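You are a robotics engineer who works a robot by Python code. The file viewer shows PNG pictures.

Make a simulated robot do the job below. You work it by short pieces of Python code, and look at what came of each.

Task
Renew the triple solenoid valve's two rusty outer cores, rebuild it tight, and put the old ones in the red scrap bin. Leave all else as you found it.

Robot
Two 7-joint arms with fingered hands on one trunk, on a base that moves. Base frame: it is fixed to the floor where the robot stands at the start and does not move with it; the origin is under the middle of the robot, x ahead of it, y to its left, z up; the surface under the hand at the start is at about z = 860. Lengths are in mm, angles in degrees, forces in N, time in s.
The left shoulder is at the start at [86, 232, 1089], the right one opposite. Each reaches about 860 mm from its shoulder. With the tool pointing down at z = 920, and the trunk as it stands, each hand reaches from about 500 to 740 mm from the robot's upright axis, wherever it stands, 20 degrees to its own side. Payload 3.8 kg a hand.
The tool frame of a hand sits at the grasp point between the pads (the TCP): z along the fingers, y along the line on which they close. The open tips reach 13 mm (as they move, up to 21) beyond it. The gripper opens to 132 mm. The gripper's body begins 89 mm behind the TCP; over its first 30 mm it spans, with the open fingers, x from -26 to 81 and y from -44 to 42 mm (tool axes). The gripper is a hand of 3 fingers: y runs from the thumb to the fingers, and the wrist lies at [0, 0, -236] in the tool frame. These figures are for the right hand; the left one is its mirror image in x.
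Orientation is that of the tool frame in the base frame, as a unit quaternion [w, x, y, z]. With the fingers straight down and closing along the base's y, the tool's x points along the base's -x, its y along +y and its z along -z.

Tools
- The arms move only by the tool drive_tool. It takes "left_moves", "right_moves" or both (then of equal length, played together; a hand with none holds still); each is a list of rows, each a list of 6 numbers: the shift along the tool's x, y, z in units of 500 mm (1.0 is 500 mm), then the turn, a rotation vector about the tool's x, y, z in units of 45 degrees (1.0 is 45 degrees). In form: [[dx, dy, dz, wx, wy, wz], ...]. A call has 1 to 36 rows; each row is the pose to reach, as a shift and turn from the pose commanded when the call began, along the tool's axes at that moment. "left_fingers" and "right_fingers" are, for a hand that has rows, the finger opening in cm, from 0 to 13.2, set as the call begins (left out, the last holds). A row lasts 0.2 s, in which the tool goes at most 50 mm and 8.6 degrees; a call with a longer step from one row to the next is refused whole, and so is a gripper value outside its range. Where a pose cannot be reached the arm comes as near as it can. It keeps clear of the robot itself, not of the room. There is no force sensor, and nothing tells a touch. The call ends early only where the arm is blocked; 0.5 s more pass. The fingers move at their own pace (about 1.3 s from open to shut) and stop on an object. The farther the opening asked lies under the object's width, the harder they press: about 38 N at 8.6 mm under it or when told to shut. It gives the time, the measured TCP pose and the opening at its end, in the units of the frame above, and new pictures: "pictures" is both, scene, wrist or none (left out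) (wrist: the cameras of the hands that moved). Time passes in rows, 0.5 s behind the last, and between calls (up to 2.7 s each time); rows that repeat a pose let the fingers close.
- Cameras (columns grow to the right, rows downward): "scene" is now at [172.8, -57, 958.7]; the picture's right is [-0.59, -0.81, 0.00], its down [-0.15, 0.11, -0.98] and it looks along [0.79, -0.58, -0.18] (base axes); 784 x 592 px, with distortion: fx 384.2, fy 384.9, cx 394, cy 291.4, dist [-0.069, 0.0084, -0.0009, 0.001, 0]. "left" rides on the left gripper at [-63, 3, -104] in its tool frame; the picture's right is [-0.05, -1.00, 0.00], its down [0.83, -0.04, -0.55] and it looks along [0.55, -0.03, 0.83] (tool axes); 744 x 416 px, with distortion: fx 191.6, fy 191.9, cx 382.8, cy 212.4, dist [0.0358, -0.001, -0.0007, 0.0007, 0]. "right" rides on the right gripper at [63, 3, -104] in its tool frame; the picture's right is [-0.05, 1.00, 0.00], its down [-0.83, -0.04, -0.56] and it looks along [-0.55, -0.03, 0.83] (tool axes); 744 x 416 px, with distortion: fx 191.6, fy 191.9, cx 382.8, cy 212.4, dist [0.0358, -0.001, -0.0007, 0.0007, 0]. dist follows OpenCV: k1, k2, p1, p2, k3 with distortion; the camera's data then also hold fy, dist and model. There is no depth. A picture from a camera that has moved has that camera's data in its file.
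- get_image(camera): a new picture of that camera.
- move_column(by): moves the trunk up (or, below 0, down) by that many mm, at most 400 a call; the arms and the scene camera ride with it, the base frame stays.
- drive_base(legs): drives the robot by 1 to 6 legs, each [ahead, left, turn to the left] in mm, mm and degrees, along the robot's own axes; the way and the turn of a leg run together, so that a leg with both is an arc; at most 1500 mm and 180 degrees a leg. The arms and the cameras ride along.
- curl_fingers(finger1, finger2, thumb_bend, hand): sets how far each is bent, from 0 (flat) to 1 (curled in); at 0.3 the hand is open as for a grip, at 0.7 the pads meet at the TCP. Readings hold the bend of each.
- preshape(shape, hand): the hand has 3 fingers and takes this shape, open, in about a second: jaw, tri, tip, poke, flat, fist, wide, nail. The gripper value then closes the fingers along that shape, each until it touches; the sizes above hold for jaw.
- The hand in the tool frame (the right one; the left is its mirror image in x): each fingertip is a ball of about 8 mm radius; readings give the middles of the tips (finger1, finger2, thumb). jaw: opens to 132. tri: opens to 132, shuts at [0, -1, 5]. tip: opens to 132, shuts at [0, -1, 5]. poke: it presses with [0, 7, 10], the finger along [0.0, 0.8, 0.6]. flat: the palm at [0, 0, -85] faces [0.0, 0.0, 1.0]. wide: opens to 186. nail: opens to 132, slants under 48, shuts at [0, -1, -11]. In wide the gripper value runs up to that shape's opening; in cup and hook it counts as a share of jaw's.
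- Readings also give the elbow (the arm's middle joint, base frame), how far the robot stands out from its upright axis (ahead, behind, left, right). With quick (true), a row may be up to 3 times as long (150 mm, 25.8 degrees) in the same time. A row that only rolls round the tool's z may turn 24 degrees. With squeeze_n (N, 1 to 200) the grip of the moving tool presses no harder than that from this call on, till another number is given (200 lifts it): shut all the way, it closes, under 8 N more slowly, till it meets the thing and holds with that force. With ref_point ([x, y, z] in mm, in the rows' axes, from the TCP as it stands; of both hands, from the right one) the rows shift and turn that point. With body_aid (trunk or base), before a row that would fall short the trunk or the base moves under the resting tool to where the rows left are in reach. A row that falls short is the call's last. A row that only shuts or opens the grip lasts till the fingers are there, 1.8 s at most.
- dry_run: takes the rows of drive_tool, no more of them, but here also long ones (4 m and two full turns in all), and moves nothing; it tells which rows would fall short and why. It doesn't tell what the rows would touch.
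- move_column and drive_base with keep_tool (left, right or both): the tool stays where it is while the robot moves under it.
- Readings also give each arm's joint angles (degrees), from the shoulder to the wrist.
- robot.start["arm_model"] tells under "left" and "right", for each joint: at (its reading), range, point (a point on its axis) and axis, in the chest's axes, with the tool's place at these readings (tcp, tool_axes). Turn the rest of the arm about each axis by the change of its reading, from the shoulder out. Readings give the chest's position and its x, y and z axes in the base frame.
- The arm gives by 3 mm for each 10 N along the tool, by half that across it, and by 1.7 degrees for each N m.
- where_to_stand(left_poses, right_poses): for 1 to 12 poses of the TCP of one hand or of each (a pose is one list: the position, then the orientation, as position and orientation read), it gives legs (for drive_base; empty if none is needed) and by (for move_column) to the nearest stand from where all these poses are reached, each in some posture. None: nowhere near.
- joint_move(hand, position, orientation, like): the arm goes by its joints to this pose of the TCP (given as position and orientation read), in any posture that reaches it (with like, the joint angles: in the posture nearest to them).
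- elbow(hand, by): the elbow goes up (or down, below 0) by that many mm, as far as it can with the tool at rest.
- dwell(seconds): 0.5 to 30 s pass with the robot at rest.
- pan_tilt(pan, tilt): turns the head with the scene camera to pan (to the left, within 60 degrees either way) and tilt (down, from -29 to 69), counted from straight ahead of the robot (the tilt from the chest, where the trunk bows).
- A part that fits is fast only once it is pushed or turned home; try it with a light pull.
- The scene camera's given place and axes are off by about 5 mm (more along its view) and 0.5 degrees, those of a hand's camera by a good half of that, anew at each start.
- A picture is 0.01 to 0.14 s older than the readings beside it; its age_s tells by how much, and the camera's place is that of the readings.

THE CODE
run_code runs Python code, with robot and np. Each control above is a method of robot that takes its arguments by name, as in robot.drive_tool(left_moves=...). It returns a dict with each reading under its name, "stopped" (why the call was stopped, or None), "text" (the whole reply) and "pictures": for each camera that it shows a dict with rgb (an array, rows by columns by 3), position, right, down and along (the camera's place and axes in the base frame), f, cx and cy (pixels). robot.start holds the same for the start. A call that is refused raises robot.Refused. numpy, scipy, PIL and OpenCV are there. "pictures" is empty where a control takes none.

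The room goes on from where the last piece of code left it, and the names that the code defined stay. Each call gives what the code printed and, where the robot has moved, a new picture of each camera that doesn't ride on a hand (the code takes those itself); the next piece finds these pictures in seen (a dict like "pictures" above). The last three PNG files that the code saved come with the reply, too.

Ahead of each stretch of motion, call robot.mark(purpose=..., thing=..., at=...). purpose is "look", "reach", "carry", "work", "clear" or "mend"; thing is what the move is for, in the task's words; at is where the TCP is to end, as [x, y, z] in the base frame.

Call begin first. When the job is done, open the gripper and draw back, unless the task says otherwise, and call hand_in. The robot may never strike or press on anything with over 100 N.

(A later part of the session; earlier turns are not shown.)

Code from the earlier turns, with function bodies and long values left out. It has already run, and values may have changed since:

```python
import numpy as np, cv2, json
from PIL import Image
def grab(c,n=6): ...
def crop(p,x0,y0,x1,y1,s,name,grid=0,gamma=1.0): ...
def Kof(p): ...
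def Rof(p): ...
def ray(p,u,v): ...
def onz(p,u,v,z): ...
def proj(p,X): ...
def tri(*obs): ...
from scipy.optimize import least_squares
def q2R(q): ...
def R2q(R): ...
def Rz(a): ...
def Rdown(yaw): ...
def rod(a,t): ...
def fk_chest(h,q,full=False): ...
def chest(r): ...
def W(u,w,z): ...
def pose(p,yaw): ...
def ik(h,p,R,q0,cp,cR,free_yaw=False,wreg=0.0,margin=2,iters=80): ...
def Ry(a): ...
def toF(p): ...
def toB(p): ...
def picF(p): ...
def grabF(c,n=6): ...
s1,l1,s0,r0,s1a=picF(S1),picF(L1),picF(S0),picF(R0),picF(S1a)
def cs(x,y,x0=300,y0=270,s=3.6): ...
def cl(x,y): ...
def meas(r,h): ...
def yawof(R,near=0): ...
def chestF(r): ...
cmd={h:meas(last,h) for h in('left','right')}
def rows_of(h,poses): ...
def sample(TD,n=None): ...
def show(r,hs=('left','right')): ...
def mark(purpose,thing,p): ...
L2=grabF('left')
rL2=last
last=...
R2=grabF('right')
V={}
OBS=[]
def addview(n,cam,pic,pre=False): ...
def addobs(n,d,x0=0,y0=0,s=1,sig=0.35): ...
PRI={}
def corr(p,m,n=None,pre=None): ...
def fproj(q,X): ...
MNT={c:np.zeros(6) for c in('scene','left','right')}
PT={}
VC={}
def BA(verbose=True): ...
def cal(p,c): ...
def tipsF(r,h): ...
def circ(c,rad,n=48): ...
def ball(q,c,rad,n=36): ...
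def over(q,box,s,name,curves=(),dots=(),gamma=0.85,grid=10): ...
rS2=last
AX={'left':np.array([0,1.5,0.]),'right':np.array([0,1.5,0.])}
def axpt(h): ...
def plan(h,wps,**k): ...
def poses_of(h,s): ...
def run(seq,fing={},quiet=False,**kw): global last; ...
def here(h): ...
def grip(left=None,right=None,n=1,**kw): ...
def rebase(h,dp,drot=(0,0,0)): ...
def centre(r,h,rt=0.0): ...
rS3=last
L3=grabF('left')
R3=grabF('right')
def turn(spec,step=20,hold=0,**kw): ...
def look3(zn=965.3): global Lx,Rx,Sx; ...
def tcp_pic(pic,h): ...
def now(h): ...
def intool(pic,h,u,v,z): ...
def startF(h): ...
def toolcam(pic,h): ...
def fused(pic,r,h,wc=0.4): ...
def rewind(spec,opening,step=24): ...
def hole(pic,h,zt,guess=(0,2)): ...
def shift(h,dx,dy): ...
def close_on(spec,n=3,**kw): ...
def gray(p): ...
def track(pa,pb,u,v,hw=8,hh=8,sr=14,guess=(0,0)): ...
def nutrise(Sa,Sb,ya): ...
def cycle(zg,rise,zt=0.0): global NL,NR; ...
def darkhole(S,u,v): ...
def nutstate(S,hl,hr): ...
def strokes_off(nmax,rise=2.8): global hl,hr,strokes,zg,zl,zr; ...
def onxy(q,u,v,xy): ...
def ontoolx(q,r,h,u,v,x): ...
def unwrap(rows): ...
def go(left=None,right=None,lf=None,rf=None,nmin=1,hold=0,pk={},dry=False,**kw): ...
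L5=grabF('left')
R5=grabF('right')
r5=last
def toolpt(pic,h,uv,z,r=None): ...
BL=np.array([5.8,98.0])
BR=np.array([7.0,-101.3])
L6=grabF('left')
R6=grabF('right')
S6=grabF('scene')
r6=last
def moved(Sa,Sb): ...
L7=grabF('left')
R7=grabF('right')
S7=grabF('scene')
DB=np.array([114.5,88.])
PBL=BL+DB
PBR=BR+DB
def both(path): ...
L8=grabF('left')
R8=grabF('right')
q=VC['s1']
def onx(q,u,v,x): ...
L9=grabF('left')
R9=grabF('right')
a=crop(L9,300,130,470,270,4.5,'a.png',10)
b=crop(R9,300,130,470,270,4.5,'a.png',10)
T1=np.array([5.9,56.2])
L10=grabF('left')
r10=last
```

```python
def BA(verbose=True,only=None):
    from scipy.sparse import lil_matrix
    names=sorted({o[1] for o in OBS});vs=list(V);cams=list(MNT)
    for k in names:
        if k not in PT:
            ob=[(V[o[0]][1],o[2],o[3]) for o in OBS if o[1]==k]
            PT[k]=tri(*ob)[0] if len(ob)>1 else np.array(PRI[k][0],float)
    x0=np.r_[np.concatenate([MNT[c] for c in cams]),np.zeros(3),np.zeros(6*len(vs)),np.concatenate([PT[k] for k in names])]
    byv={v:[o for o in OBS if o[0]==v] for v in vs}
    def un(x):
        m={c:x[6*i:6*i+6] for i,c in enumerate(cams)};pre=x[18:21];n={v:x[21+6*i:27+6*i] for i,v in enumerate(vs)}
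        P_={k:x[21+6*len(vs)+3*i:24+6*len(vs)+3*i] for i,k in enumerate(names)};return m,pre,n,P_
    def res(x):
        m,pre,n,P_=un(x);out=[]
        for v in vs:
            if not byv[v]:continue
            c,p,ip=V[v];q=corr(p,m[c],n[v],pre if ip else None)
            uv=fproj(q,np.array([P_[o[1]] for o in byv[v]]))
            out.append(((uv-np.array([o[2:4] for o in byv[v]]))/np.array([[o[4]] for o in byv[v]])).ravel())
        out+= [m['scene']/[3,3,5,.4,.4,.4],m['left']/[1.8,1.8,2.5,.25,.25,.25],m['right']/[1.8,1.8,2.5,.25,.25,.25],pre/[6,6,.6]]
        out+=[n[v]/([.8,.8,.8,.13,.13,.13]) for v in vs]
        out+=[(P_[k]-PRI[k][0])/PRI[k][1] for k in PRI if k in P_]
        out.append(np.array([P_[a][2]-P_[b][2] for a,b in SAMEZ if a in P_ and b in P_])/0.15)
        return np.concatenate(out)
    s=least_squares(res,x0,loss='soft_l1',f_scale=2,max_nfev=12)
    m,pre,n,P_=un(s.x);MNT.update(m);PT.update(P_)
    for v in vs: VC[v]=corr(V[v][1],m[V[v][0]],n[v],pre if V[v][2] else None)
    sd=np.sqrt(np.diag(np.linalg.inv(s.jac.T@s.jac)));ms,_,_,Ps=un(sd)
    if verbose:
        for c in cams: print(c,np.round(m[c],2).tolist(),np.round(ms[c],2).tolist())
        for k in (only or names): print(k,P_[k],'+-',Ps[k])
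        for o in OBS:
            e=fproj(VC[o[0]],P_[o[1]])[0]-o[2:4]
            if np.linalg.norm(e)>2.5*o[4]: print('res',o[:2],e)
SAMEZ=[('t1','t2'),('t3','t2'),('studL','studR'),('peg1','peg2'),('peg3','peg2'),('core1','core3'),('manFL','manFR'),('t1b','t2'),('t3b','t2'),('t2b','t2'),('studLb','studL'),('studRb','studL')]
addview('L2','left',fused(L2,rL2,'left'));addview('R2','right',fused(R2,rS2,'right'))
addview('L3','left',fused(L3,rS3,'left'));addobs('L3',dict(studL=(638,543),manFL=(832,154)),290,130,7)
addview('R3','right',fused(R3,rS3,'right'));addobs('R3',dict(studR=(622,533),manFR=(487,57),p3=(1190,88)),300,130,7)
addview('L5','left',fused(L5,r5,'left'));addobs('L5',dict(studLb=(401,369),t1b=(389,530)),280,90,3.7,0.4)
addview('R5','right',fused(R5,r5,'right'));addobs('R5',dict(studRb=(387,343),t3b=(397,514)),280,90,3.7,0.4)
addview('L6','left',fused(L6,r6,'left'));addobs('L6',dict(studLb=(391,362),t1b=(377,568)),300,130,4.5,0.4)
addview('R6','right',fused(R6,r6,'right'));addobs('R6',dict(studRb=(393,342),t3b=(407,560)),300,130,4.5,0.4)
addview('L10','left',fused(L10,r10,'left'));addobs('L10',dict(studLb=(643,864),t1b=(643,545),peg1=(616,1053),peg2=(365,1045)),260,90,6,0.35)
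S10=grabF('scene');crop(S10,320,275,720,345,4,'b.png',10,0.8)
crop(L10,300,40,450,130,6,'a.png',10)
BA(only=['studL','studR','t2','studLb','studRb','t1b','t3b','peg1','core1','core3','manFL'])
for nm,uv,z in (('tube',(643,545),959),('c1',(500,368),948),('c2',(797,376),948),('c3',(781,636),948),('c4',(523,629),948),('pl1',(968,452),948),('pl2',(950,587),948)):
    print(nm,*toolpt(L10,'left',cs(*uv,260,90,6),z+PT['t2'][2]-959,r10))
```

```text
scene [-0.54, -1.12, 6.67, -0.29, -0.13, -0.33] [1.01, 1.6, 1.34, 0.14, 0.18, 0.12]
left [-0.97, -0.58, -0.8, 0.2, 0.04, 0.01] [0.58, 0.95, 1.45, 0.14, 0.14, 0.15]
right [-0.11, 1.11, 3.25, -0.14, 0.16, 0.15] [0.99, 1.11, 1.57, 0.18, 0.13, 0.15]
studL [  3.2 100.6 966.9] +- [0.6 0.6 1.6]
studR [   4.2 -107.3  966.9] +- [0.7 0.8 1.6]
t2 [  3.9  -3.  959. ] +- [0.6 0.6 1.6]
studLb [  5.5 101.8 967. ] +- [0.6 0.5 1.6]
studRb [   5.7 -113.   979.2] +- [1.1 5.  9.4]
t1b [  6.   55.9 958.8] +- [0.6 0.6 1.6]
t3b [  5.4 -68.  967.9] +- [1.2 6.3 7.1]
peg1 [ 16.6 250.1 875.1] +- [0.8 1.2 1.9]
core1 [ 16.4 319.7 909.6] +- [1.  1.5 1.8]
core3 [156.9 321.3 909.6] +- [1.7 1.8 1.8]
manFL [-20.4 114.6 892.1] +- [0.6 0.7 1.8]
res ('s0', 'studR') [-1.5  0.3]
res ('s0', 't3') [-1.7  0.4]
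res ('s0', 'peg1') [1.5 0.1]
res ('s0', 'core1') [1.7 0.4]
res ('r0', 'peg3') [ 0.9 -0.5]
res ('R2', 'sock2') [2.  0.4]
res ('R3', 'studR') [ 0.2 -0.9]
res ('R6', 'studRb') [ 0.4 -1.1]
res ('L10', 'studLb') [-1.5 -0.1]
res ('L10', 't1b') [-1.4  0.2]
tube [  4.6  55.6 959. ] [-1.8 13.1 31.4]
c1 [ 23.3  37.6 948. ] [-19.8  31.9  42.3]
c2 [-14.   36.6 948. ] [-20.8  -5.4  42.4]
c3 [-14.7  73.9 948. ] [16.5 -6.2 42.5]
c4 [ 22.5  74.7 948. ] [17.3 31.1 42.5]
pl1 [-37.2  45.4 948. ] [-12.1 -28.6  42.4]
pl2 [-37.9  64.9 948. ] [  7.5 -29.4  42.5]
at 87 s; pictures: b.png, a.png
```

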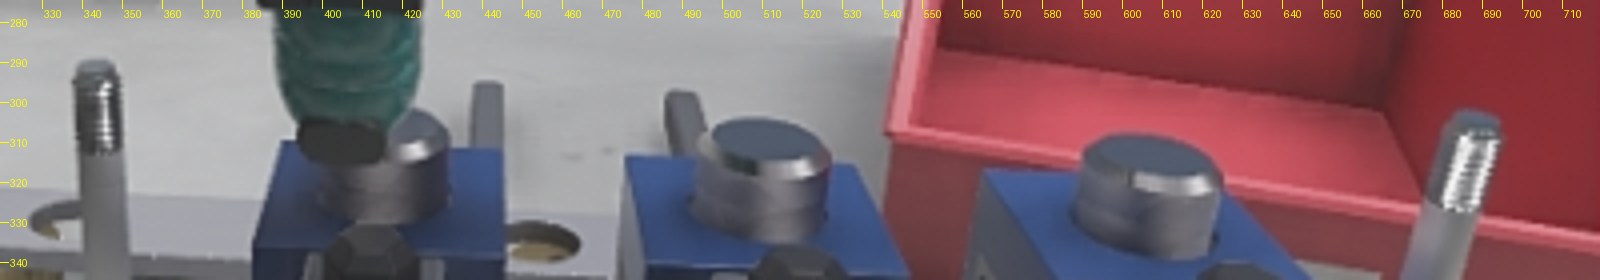

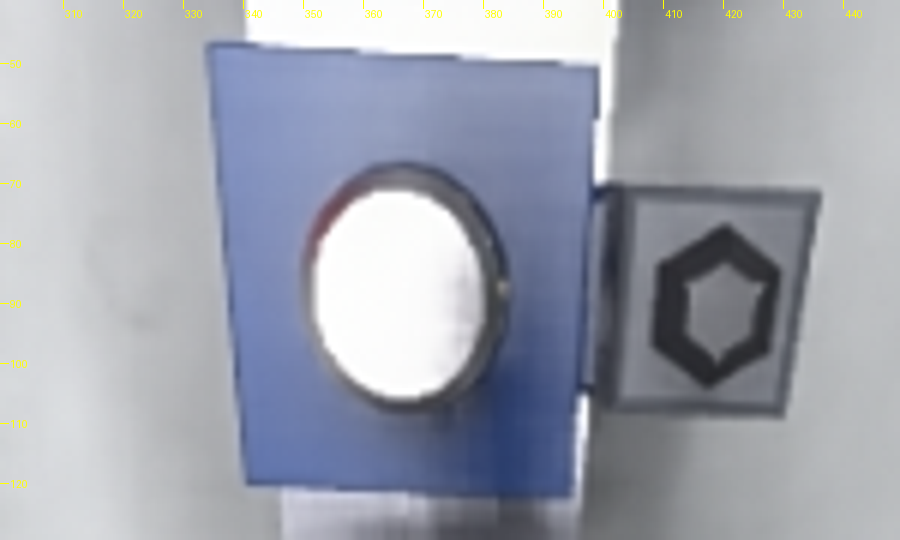

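```python
PT['studRb']=np.array([6,-105.7,967.]);PT['t3b']=np.array([6,-59.8,959.])
addobs('L10',dict(t2b=(397,293)),300,40,6,0.4)
addview('S10','scene',S10);addobs('S10',dict(studLb=(96,66),studRb=(1477,119),t2b=(762,138),t3b=(1150,155)),320,275,4,0.35)
for k,uv in (('peg1',cs(898,558,0,270,5)),('peg2',cs(1120,352,0,270,5)),('core1',cs(480,343,0,270,5)),('core3',cs(974,48,0,270,5)),('sock2',cs(800,303,0,270,5))):
    d,c=track(s1,S10,*uv,7,7,6);OBS.append(('S10',k,uv[0]+d[0],uv[1]+d[1],0.3))
BA(only=['studL','studR','t2','studLb','studRb','t1b','t2b','t3b','peg1','core1','core3','manFL'])
CL=np.array([-5.6,54.9]);
mark('reach','left coil',[*CL,944])
r=go(left=[(*CL,975,-89,8),(*CL,944.5,-89,14)],lf=80,quiet=True)
r=grip(left=0,n=2,squeeze_n=18)
L11=grabF('left');S11=grabF('scene');r11=last
a=crop(L11,290,110,490,270,3.8,'a.png',10)
mark('carry','left coil',[*CL,952])
r=go(left=[(*CL,952.5,-89,3)])
Lx=grabF('left');Sx=grabF('scene');print(moved(S11,Sx))
b=crop(Lx,290,110,490,270,3.8,'a.png',10);Image.fromarray(np.hstack([np.array(a),np.array(b)])).save('a.png')
a=crop(S11,340,270,500,440,4.5,'b.png',10,0.8);b=crop(Sx,340,270,500,440,4.5,'b.png',10,0.8);Image.fromarray(np.hstack([np.array(a),np.array(b)])).save('b.png')
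```

```text
scene [0.31, -1.8, 7.48, -0.25, -0.1, -0.37] [0.88, 1.55, 1.14, 0.13, 0.16, 0.1]
left [-1.89, -0.27, 0.03, 0.12, -0.06, -0.03] [0.51, 0.93, 1.41, 0.13, 0.13, 0.14]
right [-0.66, 1.34, 3.6, -0.07, 0.01, 0.06] [0.71, 1.07, 1.52, 0.16, 0.12, 0.14]
studL [  3.8  99.8 967.3] +- [0.5 0.5 1.6]
studR [   4.8 -107.5  967.3] +- [0.6 0.6 1.6]
t2 [  4.5  -3.4 959.5] +- [0.5 0.5 1.6]
studLb [  4.8 101.9 967.3] +- [0.4 0.5 1.6]
studRb [   6.6 -104.8  967.3] +- [0.7 0.8 1.6]
t1b [  5.3  56.4 959.4] +- [0.5 0.5 1.6]
t2b [  6.2  -1.2 959.5] +- [0.5 0.5 1.6]
t3b [  6.2 -58.7 959.4] +- [0.7 0.7 1.6]
peg1 [ 17.3 248.7 875.8] +- [0.7 1.  1.7]
core1 [ 17.  318.  910.2] +- [0.9 1.2 1.7]
core3 [157.4 319.8 910.3] +- [1.5 1.5 1.7]
manFL [-19.8 113.6 893. ] +- [0.6 0.6 1.6]
res ('s0', 'sock2') [-1.1 -0.5]
left pos [ -7.1  55.5 945.5] err [-1.5  0.6  1. ] yaw -89.0 rot err [0.1 0.3 0. ] w 53.7 tips [[-12.9, 35.6, 5.5], [11.9, 36.4, 4.7], [-0.2, -33.6, 3.4]] q [91.0, 39.0, -67.0, 104.0, -93.0, 94.0, -96.0]
left pos [ -6.   55.7 950.8] err [-0.4  0.8 -1.7] yaw -89.1 rot err [ 0.2  0.  -0.1] w 53.7 tips [[-12.9, 35.6, 5.5], [11.9, 36.4, 4.7], [-0.2, -33.6, 3.4]] q [92.0, 39.0, -67.0, 104.0, -92.0, 94.0, -96.0]
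{'peg1': (array([0., 0.]), 1.0), 'port1': (array([0., 0.]), 1.0), 'port3': (array([0., 0.]), 1.0)}
at 97 s; pictures: scene, a.png, b.png
```

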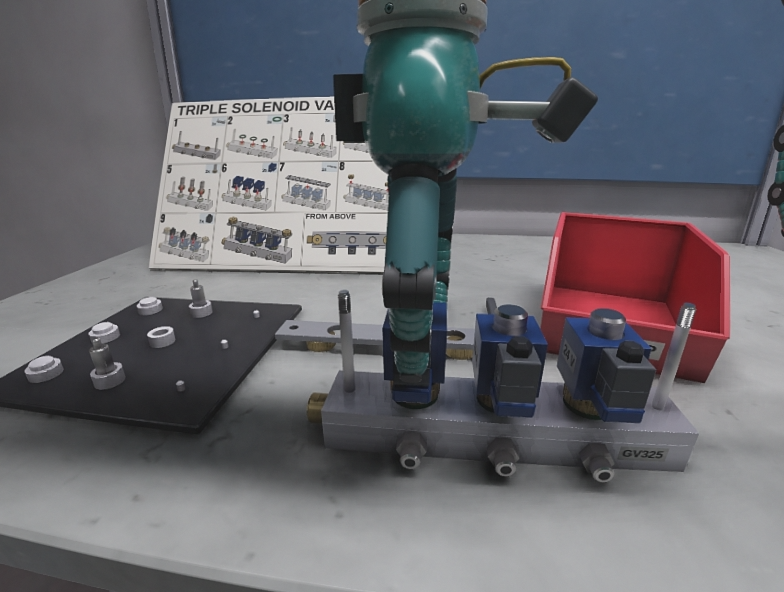

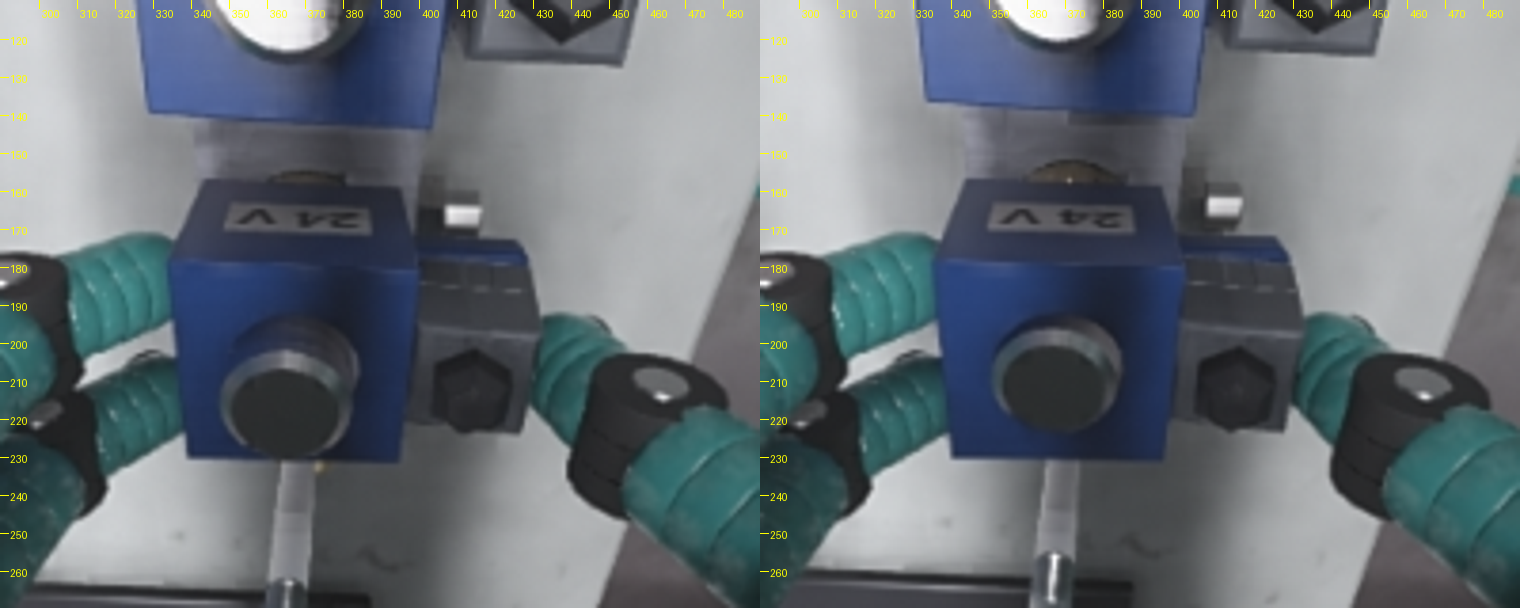

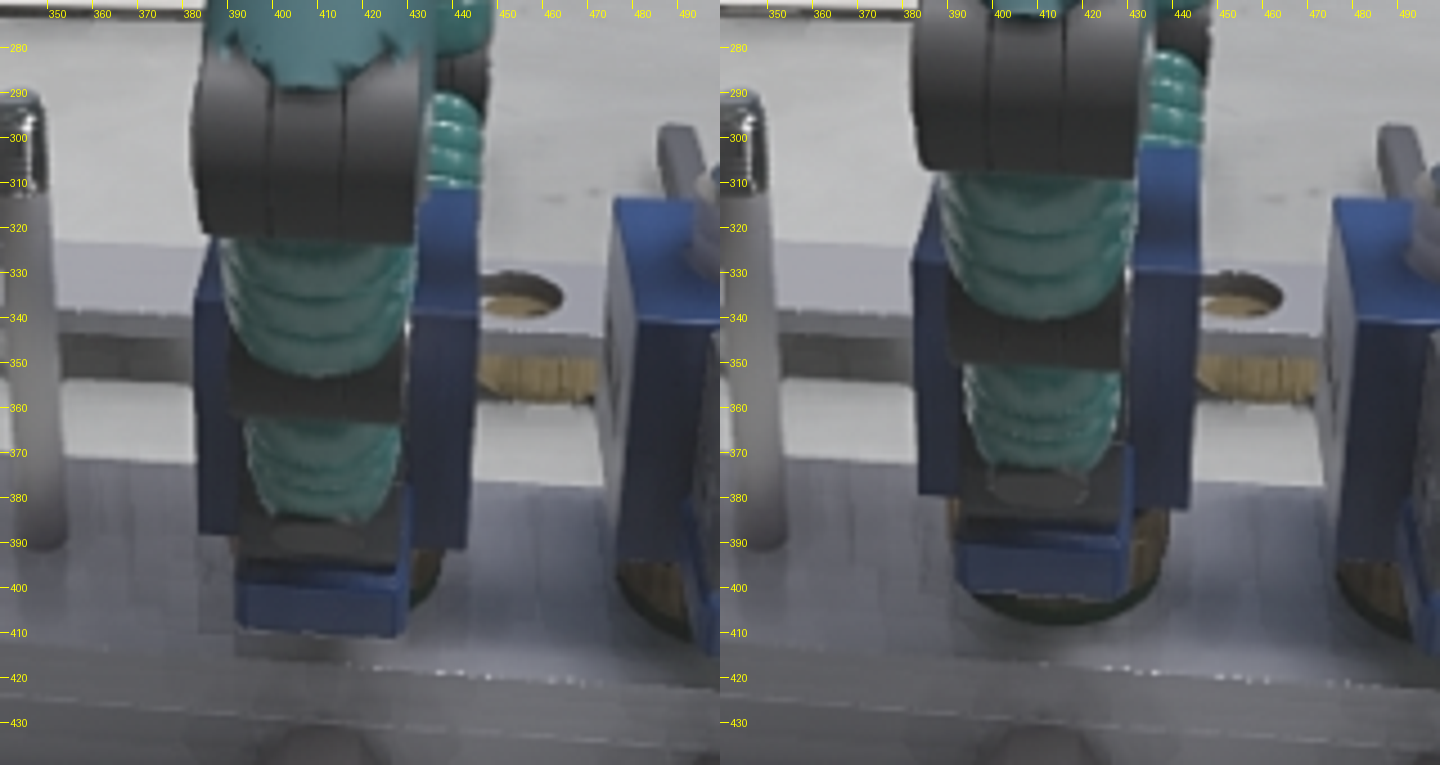

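```python
def go(left=None,right=None,lf=None,rf=None,nmin=1,hold=0,pk={},dry=False,delay={},**kw):
    TD={h:plan(h,w,**pk) for h,w in(('left',left),('right',right)) if w}
    n=max(nmin,max(int(np.ceil(t[0][-1]))+delay.get(h,0) for h,t in TD.items()))
    seq={}
    for h,t in TD.items():
        d=delay.get(h,0);s=sample(t,n-d)
        seq[h]=np.vstack([here(h)]*d+[s]+[s[-1:]]*hold)
    txt=robot.dry_run(**{h+'_moves':unwrap(rows_of(h,poses_of(h,s))) for h,s in seq.items()})['text']
    if dry: print(n,txt);return seq
    if 'every row is in reach' not in txt: print(n,txt);raise RuntimeError('dry run failed')
    if pk.get('wmax',0)>8.5: kw['quick']=True
    fing={h:f for h,f in(('left',lf),('right',rf)) if f is not None}
    return run(seq,fing,**kw)
PCL=np.array([38.,165.]);CR=np.array([-5.4,-58.9])
mark('carry','left coil',[*PCL,895.5])
r=go(left=[(*CL,1000,-89,11),(*CL,1022,-89,20),(*PCL,1018,-89,30),(*PCL,906,-89,28),(*PCL,895.3,-89,4)],
     right=[(*CR,1012,270.5),(*CR,992,270.5,15)],rf=80,delay={'right':13},pk=dict(acc=10,blend=22))
L12=grabF('left');R12=grabF('right');S12=grabF('scene');r12=last
a=crop(L12,290,110,490,270,3.8,'a.png',10);b=crop(R12,290,110,490,270,3.8,'a.png',10);Image.fromarray(np.hstack([np.array(a),np.array(b)])).save('a.png')
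crop(S12,230,270,500,440,5.5,'b.png',10,0.8)
```

```text
left pos [ 36.9 166.2 895.8] err [-1.1  1.2  0.5] yaw -89.1 rot err [ 0.3  0.1 -0.1] w 53.5 tips [[-12.9, 35.6, 5.5], [11.9, 36.4, 4.7], [-0.2, -33.6, 3.4]] q [81.0, 52.0, -66.0, 103.0, -97.0, 90.0, -112.0]
right pos [ -4.6 -57.1 992.4] err [0.8 1.8 0.4] yaw 270.3 rot err [ 0.1 -0.1 -0.2] w 78.4 tips [[11.9, 46.3, 5.4], [-11.9, 47.3, 5.1], [-0.4, -49.1, 4.1]] q [100.0, 51.0, -73.0, 108.0, -82.0, 89.0, -102.0]
at 103 s; pictures: scene, a.png, b.png
```

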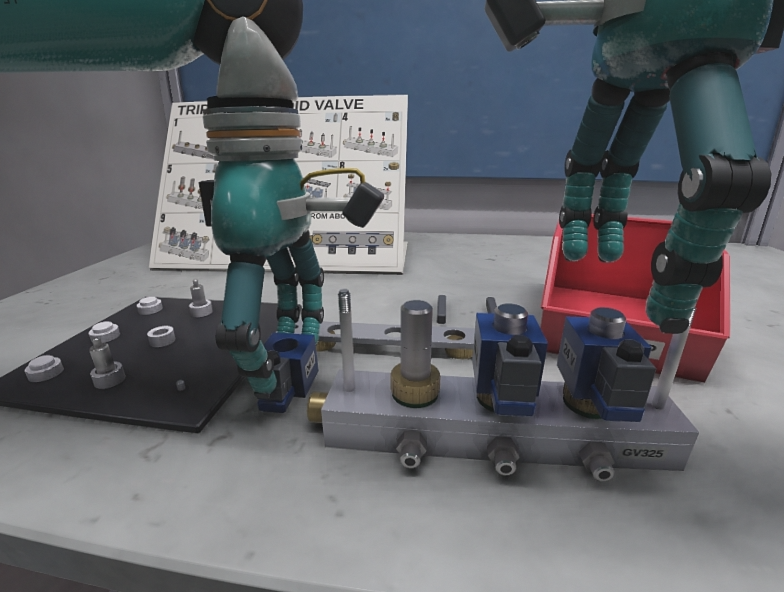

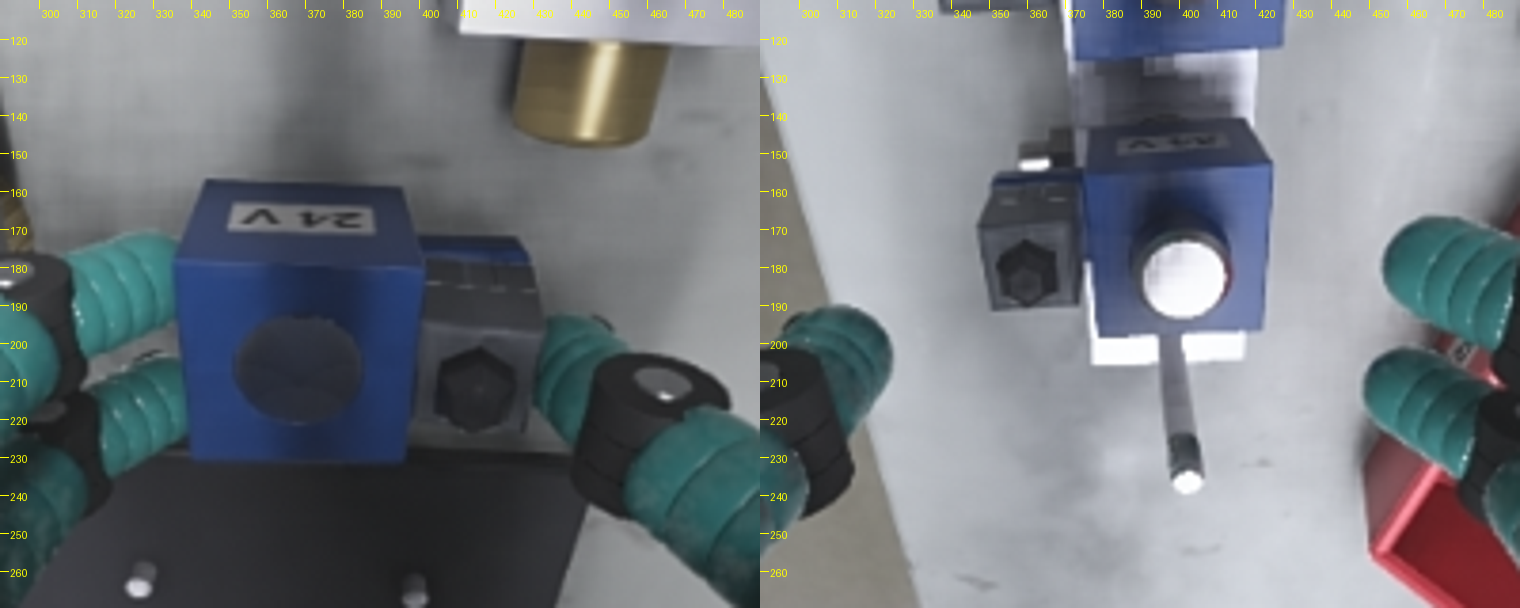

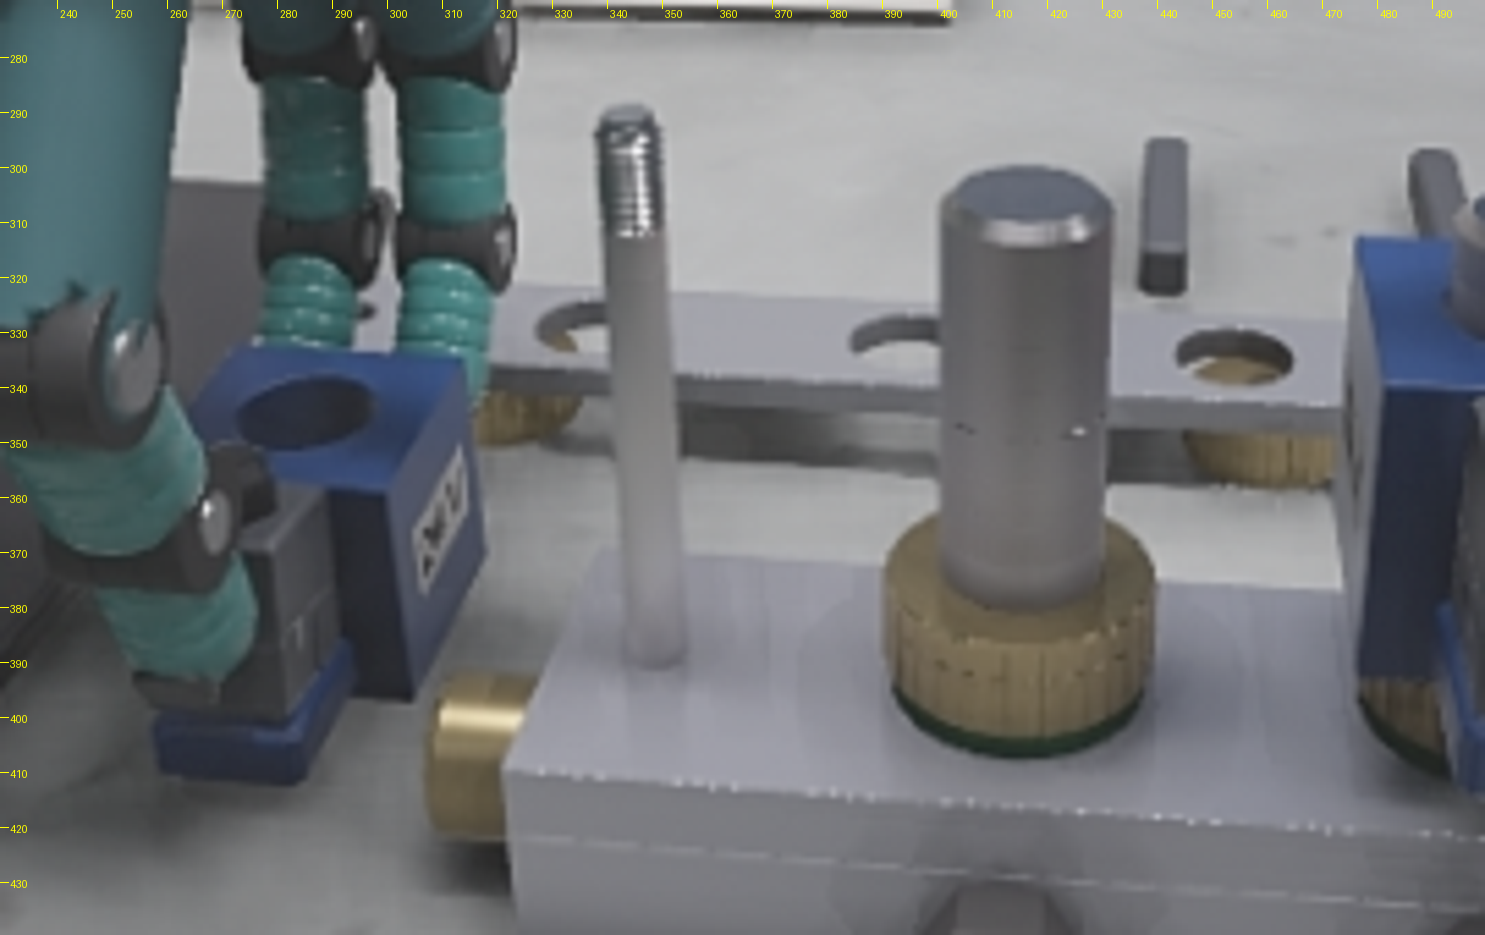

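```python
for nm,uv,z in (('tube',(425,279),959.4),('stud',(427,481),967.3),('c1',(511,163),948),('c2',(325,172),948),('c3',(338,336),948),('c4',(504,331),948),('pl1',(218,221),948),('pl2',(232,311),948)):
    print(nm,*toolpt(R12,'right',cs(*uv,290,110,3.8),z,r12))
X,t=toolpt(R12,'right',cs(425,279,290,110,3.8),959.4,r12)
CR=CR+shift('right',t[0],t[1]-13.5);print(CR)
mark('reach','right coil',[*CR,944])
r=go(left=[(*PCL,895.2,-89)],right=[(*CR,975,270.5,12),(*CR,944.3,270.5,14)],lf=78)
L13=grabF('left');r13=last
r=grip(right=0,n=2,squeeze_n=14)
R13=grabF('right');S13=grabF('scene');r13r=last
a=crop(L13,290,110,490,270,3.8,'a.png',10);b=crop(R13,290,110,490,270,3.8,'a.png',10);Image.fromarray(np.hstack([np.array(a),np.array(b)])).save('a.png')
```

```text
tube [  8.3 -60.9 959.4] [-3.2 12.9 33.4]
stud [   8.5 -107.2  967.3] [-49.6  12.9  25.4]
c1 [ 26.1 -42.  948. ] [15.5 30.7 44.8]
c2 [-11. -42. 948.] [15.7 -6.3 44.8]
c3 [-10.5 -79.5 948. ] [-21.8  -6.1  44.7]
c4 [ 27.3 -79.9 948. ] [-22.4  31.8  44.7]
pl1 [-33.9 -51.2 948. ] [  6.6 -29.3  44.7]
pl2 [-33.9 -72.  948. ] [-14.2 -29.4  44.7]
[ -6.  -62.2]
left pos [ 37.4 166.2 895. ] err [-0.6  1.2 -0.2] yaw -89.1 rot err [ 0.3  0.1 -0.1] w 76.9 tips [[-11.5, 46.5, 4.3], [11.5, 46.7, 5.0], [-0.5, -47.5, 3.8]] q [81.0, 52.0, -66.0, 103.0, -97.0, 90.0, -112.0]
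right pos [ -5.8 -61.4 945.9] err [0.2 0.8 1.6] yaw 270.3 rot err [ 0.2  0.  -0.2] w 78.4 tips [[11.9, 46.3, 5.4], [-11.9, 47.3, 5.1], [-0.4, -49.1, 4.1]] q [96.0, 51.0, -76.0, 110.0, -87.0, 85.0, -102.0]
right pos [ -5.4 -61.4 946. ] err [0.6 0.7 1.7] yaw 270.3 rot err [ 0.2  0.  -0.2] w 54.7 tips [[12.1, 36.2, 5.1], [-13.0, 35.8, 5.8], [-0.6, -35.6, 4.0]] q [96.0, 51.0, -76.0, 110.0, -87.0, 85.0, -102.0]
at 111 s; pictures: scene, a.png
```

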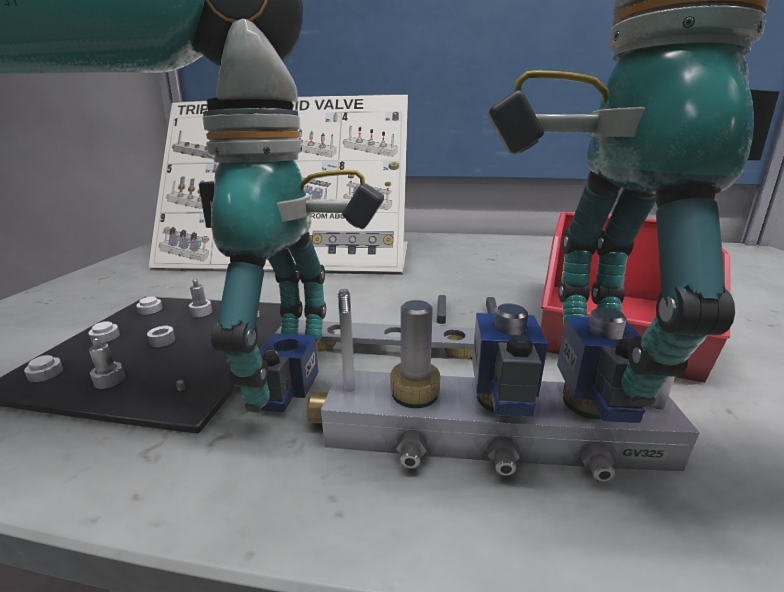

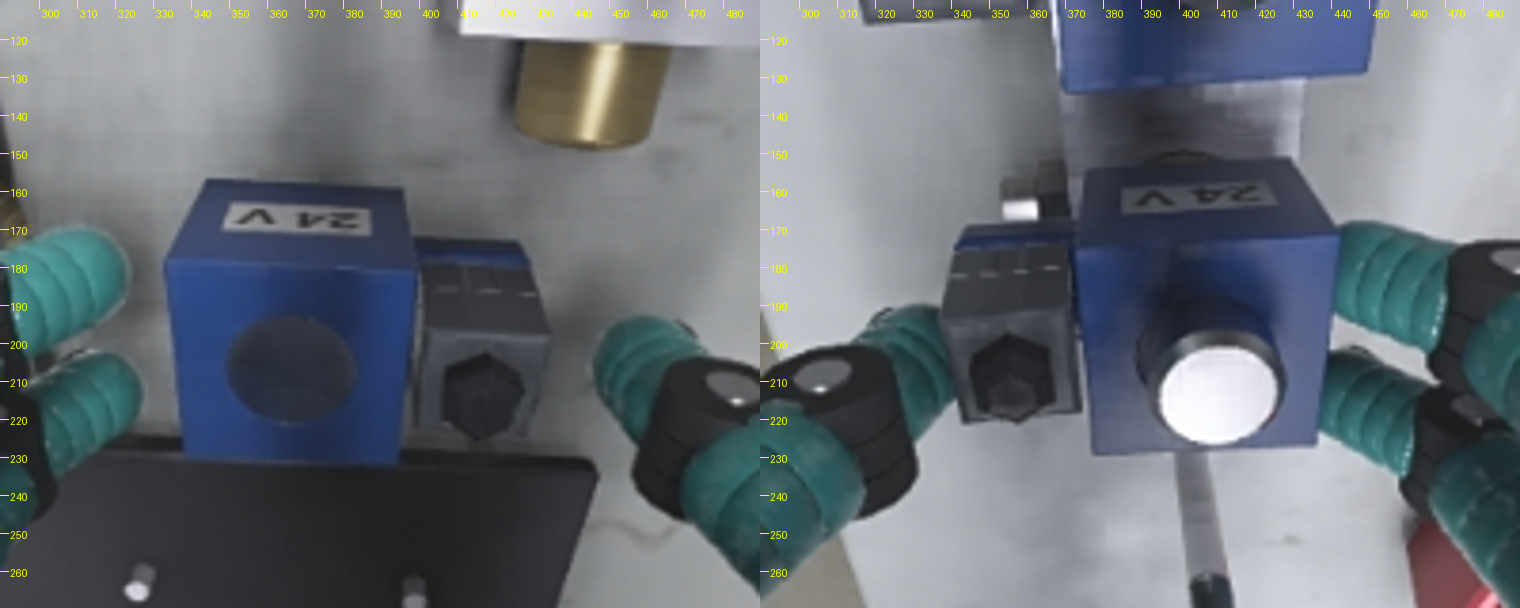

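```python
PCR=np.array([-8.,-205.]);T1=np.array([5.6,55.8])
mark('carry','right coil',[*PCR,895])
r=go(right=[(*CR,1000,270.5,9),(*CR,1022,270.5,20),(*PCR,1018,270.5,30),(*PCR,906,270.5,28),(*PCR,895.0,270.5,4)],
     left=[(*PCL,990,-89),(20,110,1012,-125),(*T1,1005,-150),(*T1,985,-150,15)],delay={'left':8},pk=dict(acc=10,blend=22))
L14=grabF('left');R14=grabF('right');S14=grabF('scene');r14=last;print(moved(S13,S14))
a=crop(L14,290,110,490,270,3.8,'a.png',10);b=crop(R14,290,110,490,270,3.8,'a.png',10);Image.fromarray(np.hstack([np.array(a),np.array(b)])).save('a.png')
crop(S14,240,310,340,425,9,'b.png',10,0.7)
```

```text
left pos [  3.7  55.6 984.7] err [-1.9 -0.2 -0.3] yaw -150.2 rot err [ 0.4  0.2 -0.2] w 76.9 tips [[-11.5, 46.5, 4.3], [11.5, 46.7, 5.0], [-0.5, -47.5, 3.8]] q [94.0, 39.0, -64.0, 101.0, -89.0, 98.0, -158.0]
right pos [  -7.8 -204.4  897. ] err [0.2 0.6 2. ] yaw 270.3 rot err [ 0.2 -0.1 -0.2] w 54.0 tips [[12.0, 34.9, 5.6], [-11.7, 35.0, 5.6], [0.1, -36.1, 3.7]] q [83.0, 72.0, -76.0, 116.0, -92.0, 79.0, -118.0]
{'peg1': (array([ 0.2, -1.4]), 0.92), 'port1': (array([ 0.2, -1.8]), 0.83), 'port3': (array([ 0.4, -1.8]), 0.8)}
at 117 s; pictures: scene, a.png, b.png
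```

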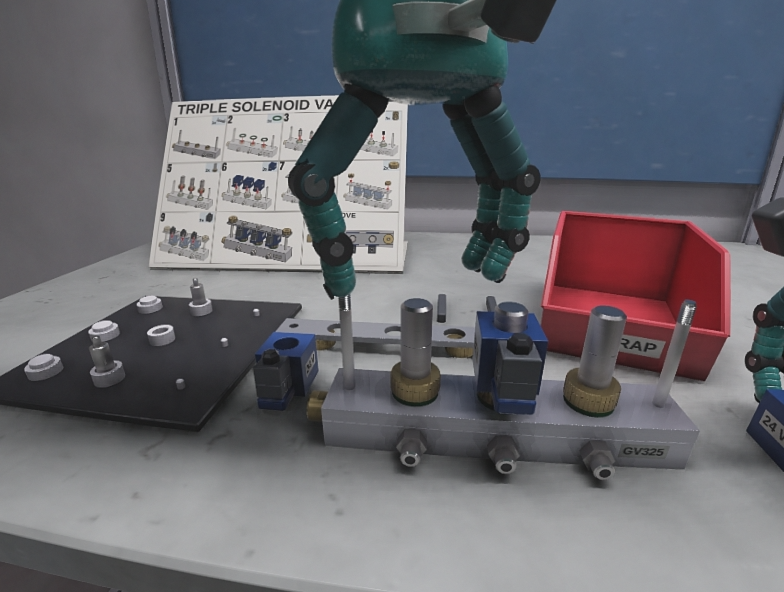

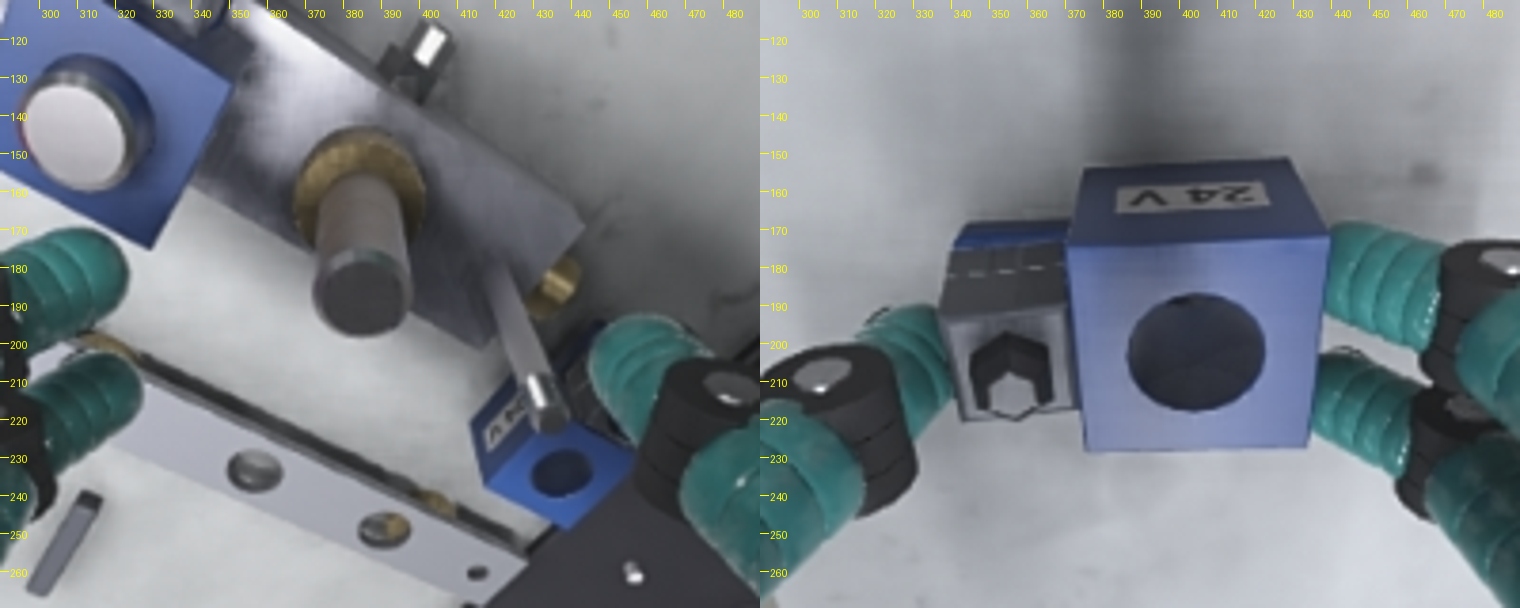

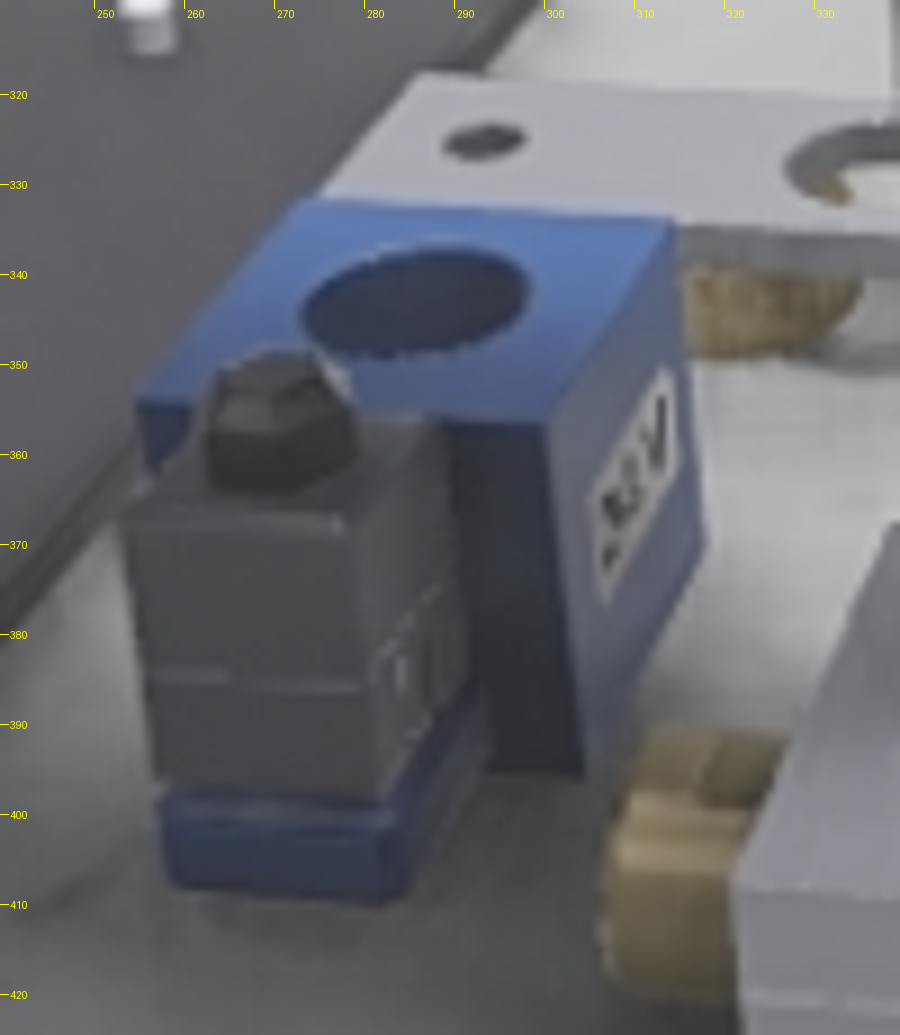

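```python
print(toolpt(L14,'left',cs(361,300,290,110,3.8),959.4,r14),toolpt(L14,'left',cs(550,418,290,110,3.8),967.3,r14))
mark('clear','right coil',[*PCR,895])
r=grip(left=30,right=78)
R15=grabF('right');r15=last
X,t=toolpt(L14,'left',cs(361,300,290,110,3.8),959.4,r14)
T1c=T1+shift('left',t[0],t[1]+0.5);print(T1c)
AX['left']=np.array([0,2.7,0])
HR=np.array([6.6,-103.])
mark('reach','valve body and left tube',[*HR,891])
r=go(right=[(*PCR,945,270),(-2,-175,1000,170),(*HR,1003,90),(*HR,905,90,28),(*HR,890.5,90,10)],
     left=[(*T1c,975,-152,8),(*T1c,960,-152,5)],delay={'left':8},pk=dict(wmax=20,acc=12))
r=grip(right=0,n=1,squeeze_n=25)
L16=grabF('left');R16=grabF('right');S16=grabF('scene');r16=last
a=crop(L16,310,130,470,260,4.7,'a.png',10);b=crop(R16,290,130,490,260,4.7,'a.png',10);Image.fromarray(np.hstack([np.array(a),np.array(b)])).save('a.png')
crop(S16,320,230,500,420,5,'b.png',10,0.8)
```

```text
(array([  5.2,  56.9, 959.4]), array([ 1.5, -0. , 25.2])) (array([  3.6, 101.9, 967.3]), array([ 22.5, -39.9,  17.6]))
left pos [  4.1  55.9 985.2] err [-1.5  0.1  0.2] yaw -150.1 rot err [ 0.5  0.1 -0.1] w 30.9 tips [[-12.6, 23.7, 5.3], [12.4, 22.5, 4.7], [-0.3, -23.7, 4.2]] q [94.0, 39.0, -64.0, 101.0, -89.0, 98.0, -158.0]
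right pos [  -7.4 -203.7  894.9] err [ 0.6  1.3 -0.1] yaw 270.3 rot err [ 0.2 -0.1 -0.2] w 77.2 tips [[12.2, 47.2, 5.0], [-12.2, 47.0, 5.1], [0.6, -47.5, 2.9]] q [83.0, 72.0, -76.0, 116.0, -92.0, 79.0, -118.0]
[ 7.1 56.1]
left pos [  4.9  59.5 960.6] err [-0.9  1.   0.6] yaw -152.1 rot err [ 0.4  0.3 -0.1] w 30.2 tips [[-12.6, 23.7, 5.3], [12.4, 22.5, 4.7], [-0.3, -23.7, 4.2]] q [92.0, 39.0, -65.0, 101.0, -92.0, 96.0, -161.0]
right pos [   5.4 -102.   889.5] err [-1.2  1.  -1. ] yaw 90.0 rot err [-0.3  0.  -0. ] w 77.3 tips [[12.2, 47.2, 5.0], [-12.2, 47.0, 5.1], [0.6, -47.5, 2.9]] q [94.0, 55.0, -85.0, 109.0, -91.0, 76.0, 74.0]
right pos [   6.6 -101.9  888.5] err [-0.   1.1 -2. ] yaw 90.0 rot err [-0.3  0.  -0. ] w 43.0 tips [[12.3, 28.2, 4.8], [-11.6, 28.5, 4.6], [-0.7, -30.3, 4.5]] q [94.0, 55.0, -85.0, 109.0, -91.0, 76.0, 74.0]
at 124 s; pictures: scene, a.png, b.png
```

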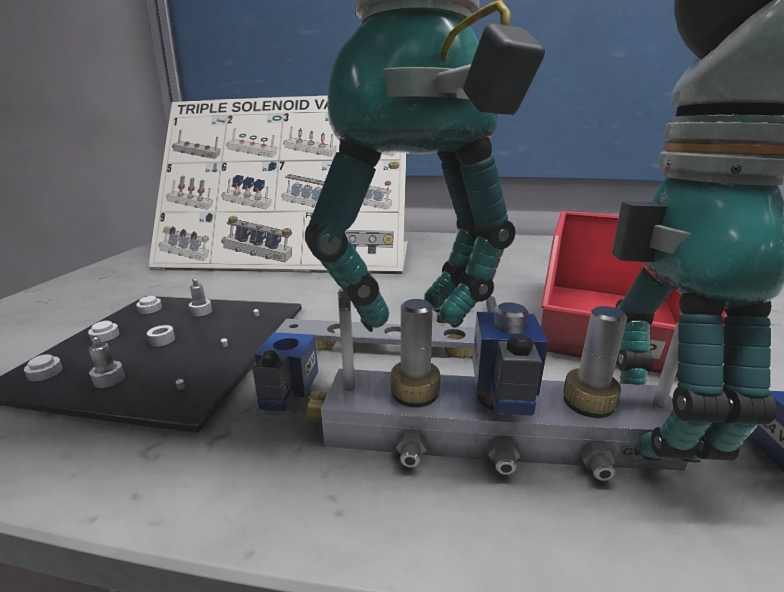

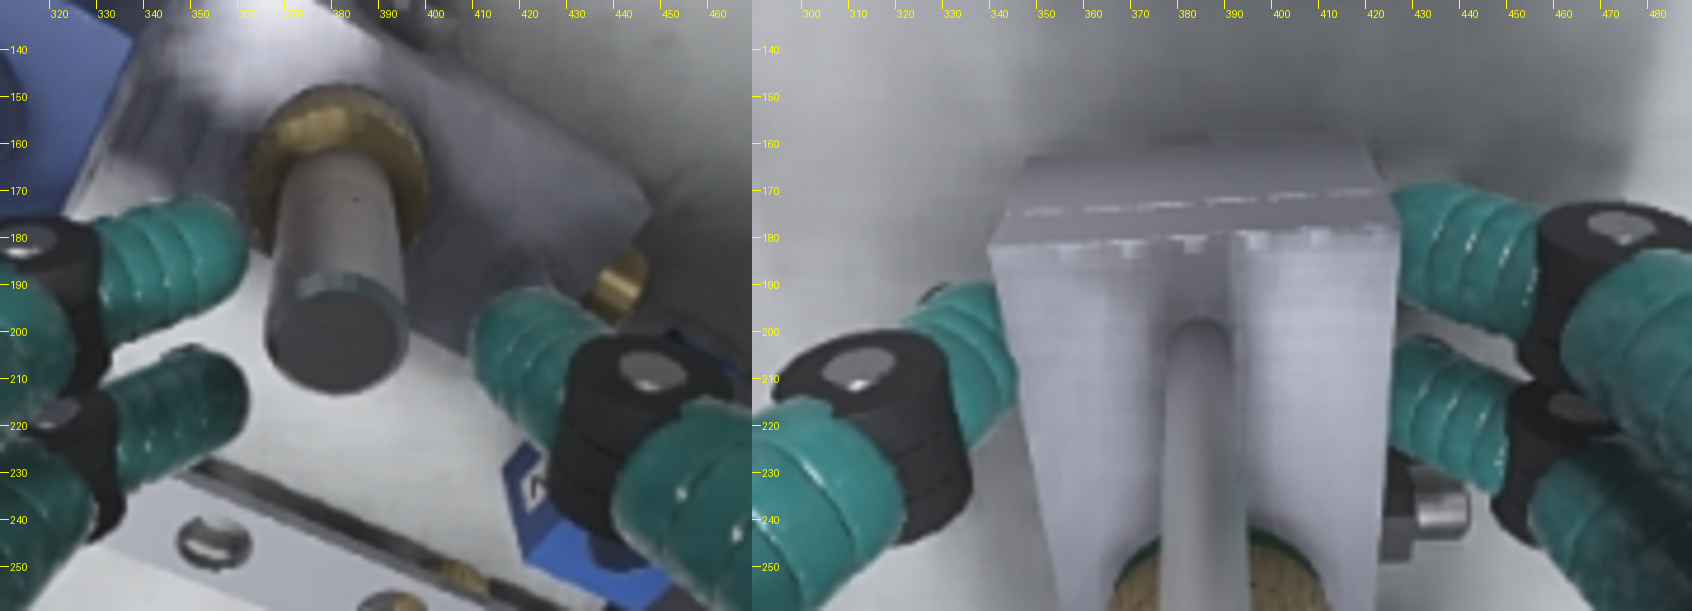

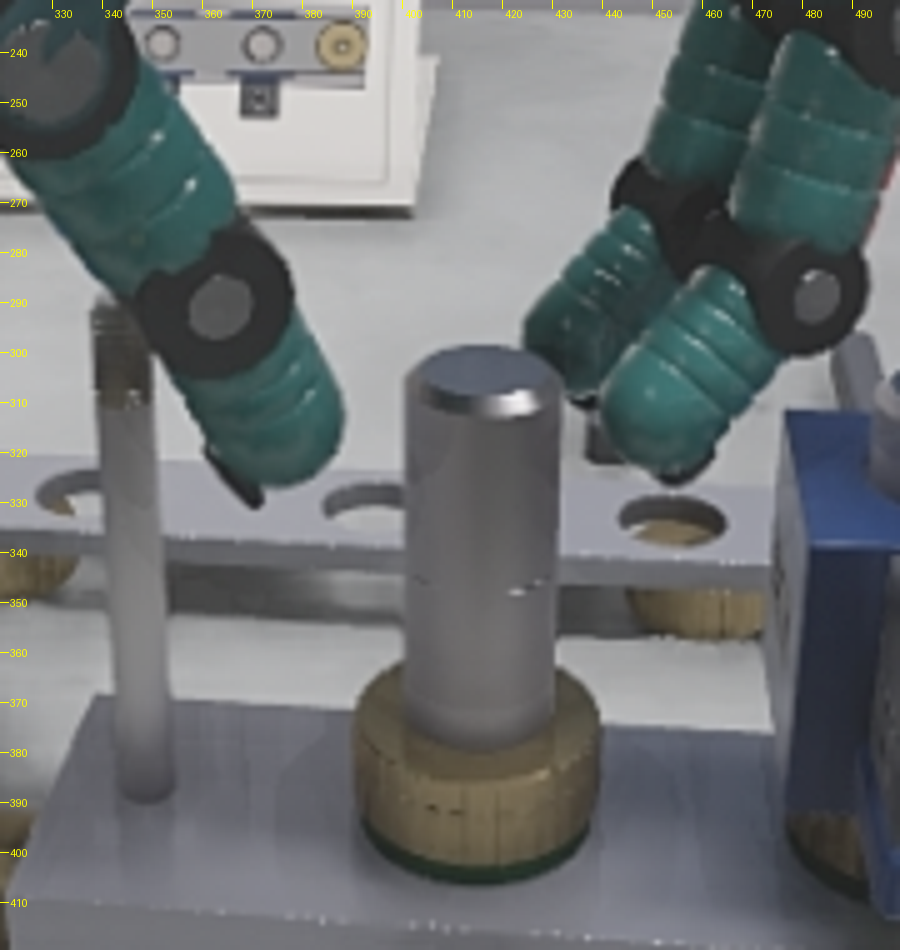

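```python
X,t=toolpt(L16,'left',cs(336,340,310,130,4.7),959.4,r16);print(X,t)
T1c=T1c+shift('left',t[0]*0.8,0);print(T1c)
r=close_on({'left':(T1c,959.0)},squeeze_n=38);print(centre(r,'left',0.5))
L17=grabF('left');S17=grabF('scene');r17=last
mark('work','left tube',[*T1c,959])
r=turn({'left':(T1c,959.3,-72)},step=8);print(centre(r,'left',0.5))
Lx=grabF('left');Sx=grabF('scene')
a=crop(L17,330,135,440,240,7,'a.png',10);b=crop(Lx,330,135,440,240,7,'a.png',10);Image.fromarray(np.hstack([np.array(a),np.array(b)])).save('a.png')
a=crop(S17,340,270,480,420,5.5,'b.png',10,0.8);b=crop(Sx,340,270,480,420,5.5,'b.png',10,0.8);Image.fromarray(np.hstack([np.array(a),np.array(b)])).save('b.png')
print(moved(S17,Sx))
```

```text
[  4.7  56.6 959.4] [-1.3  2.6  0.8]
[ 6.2 55.6]
left pos [  4.3  60.3 959.3] err [-0.7  2.2  0.3] yaw -152.1 rot err [ 0.4  0.3 -0.1] w 11.3 tips [[-12.1, 16.5, 4.3], [12.3, 13.7, 5.9], [0.0, -14.8, 3.5]] q [92.0, 39.0, -65.0, 102.0, -92.0, 96.0, -160.0]
(array([-1.3,  3. ,  4.6]), array([  4.5,  57.1, 954.7]), np.float64(17.3))
left pos [  0.6  56.4 958.4] err [-3.1  1.6 -0.9] yaw -71.9 rot err [0.1 0.2 0.1] w 11.6 tips [[-11.6, 13.2, 5.0], [12.2, 10.8, 4.1], [0.9, -12.2, 2.2]] q [91.0, 38.0, -64.0, 102.0, -92.0, 97.0, -80.0]
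(array([-0.6,  3.1,  3.8]), array([  3.7,  56.9, 954.6]), np.float64(14.9))
{'peg1': (array([-0.2,  0. ]), 0.98), 'port1': (array([0., 0.]), 0.99), 'port3': (array([0., 0.]), 1.0)}
at 128 s; pictures: scene, a.png, b.png
```

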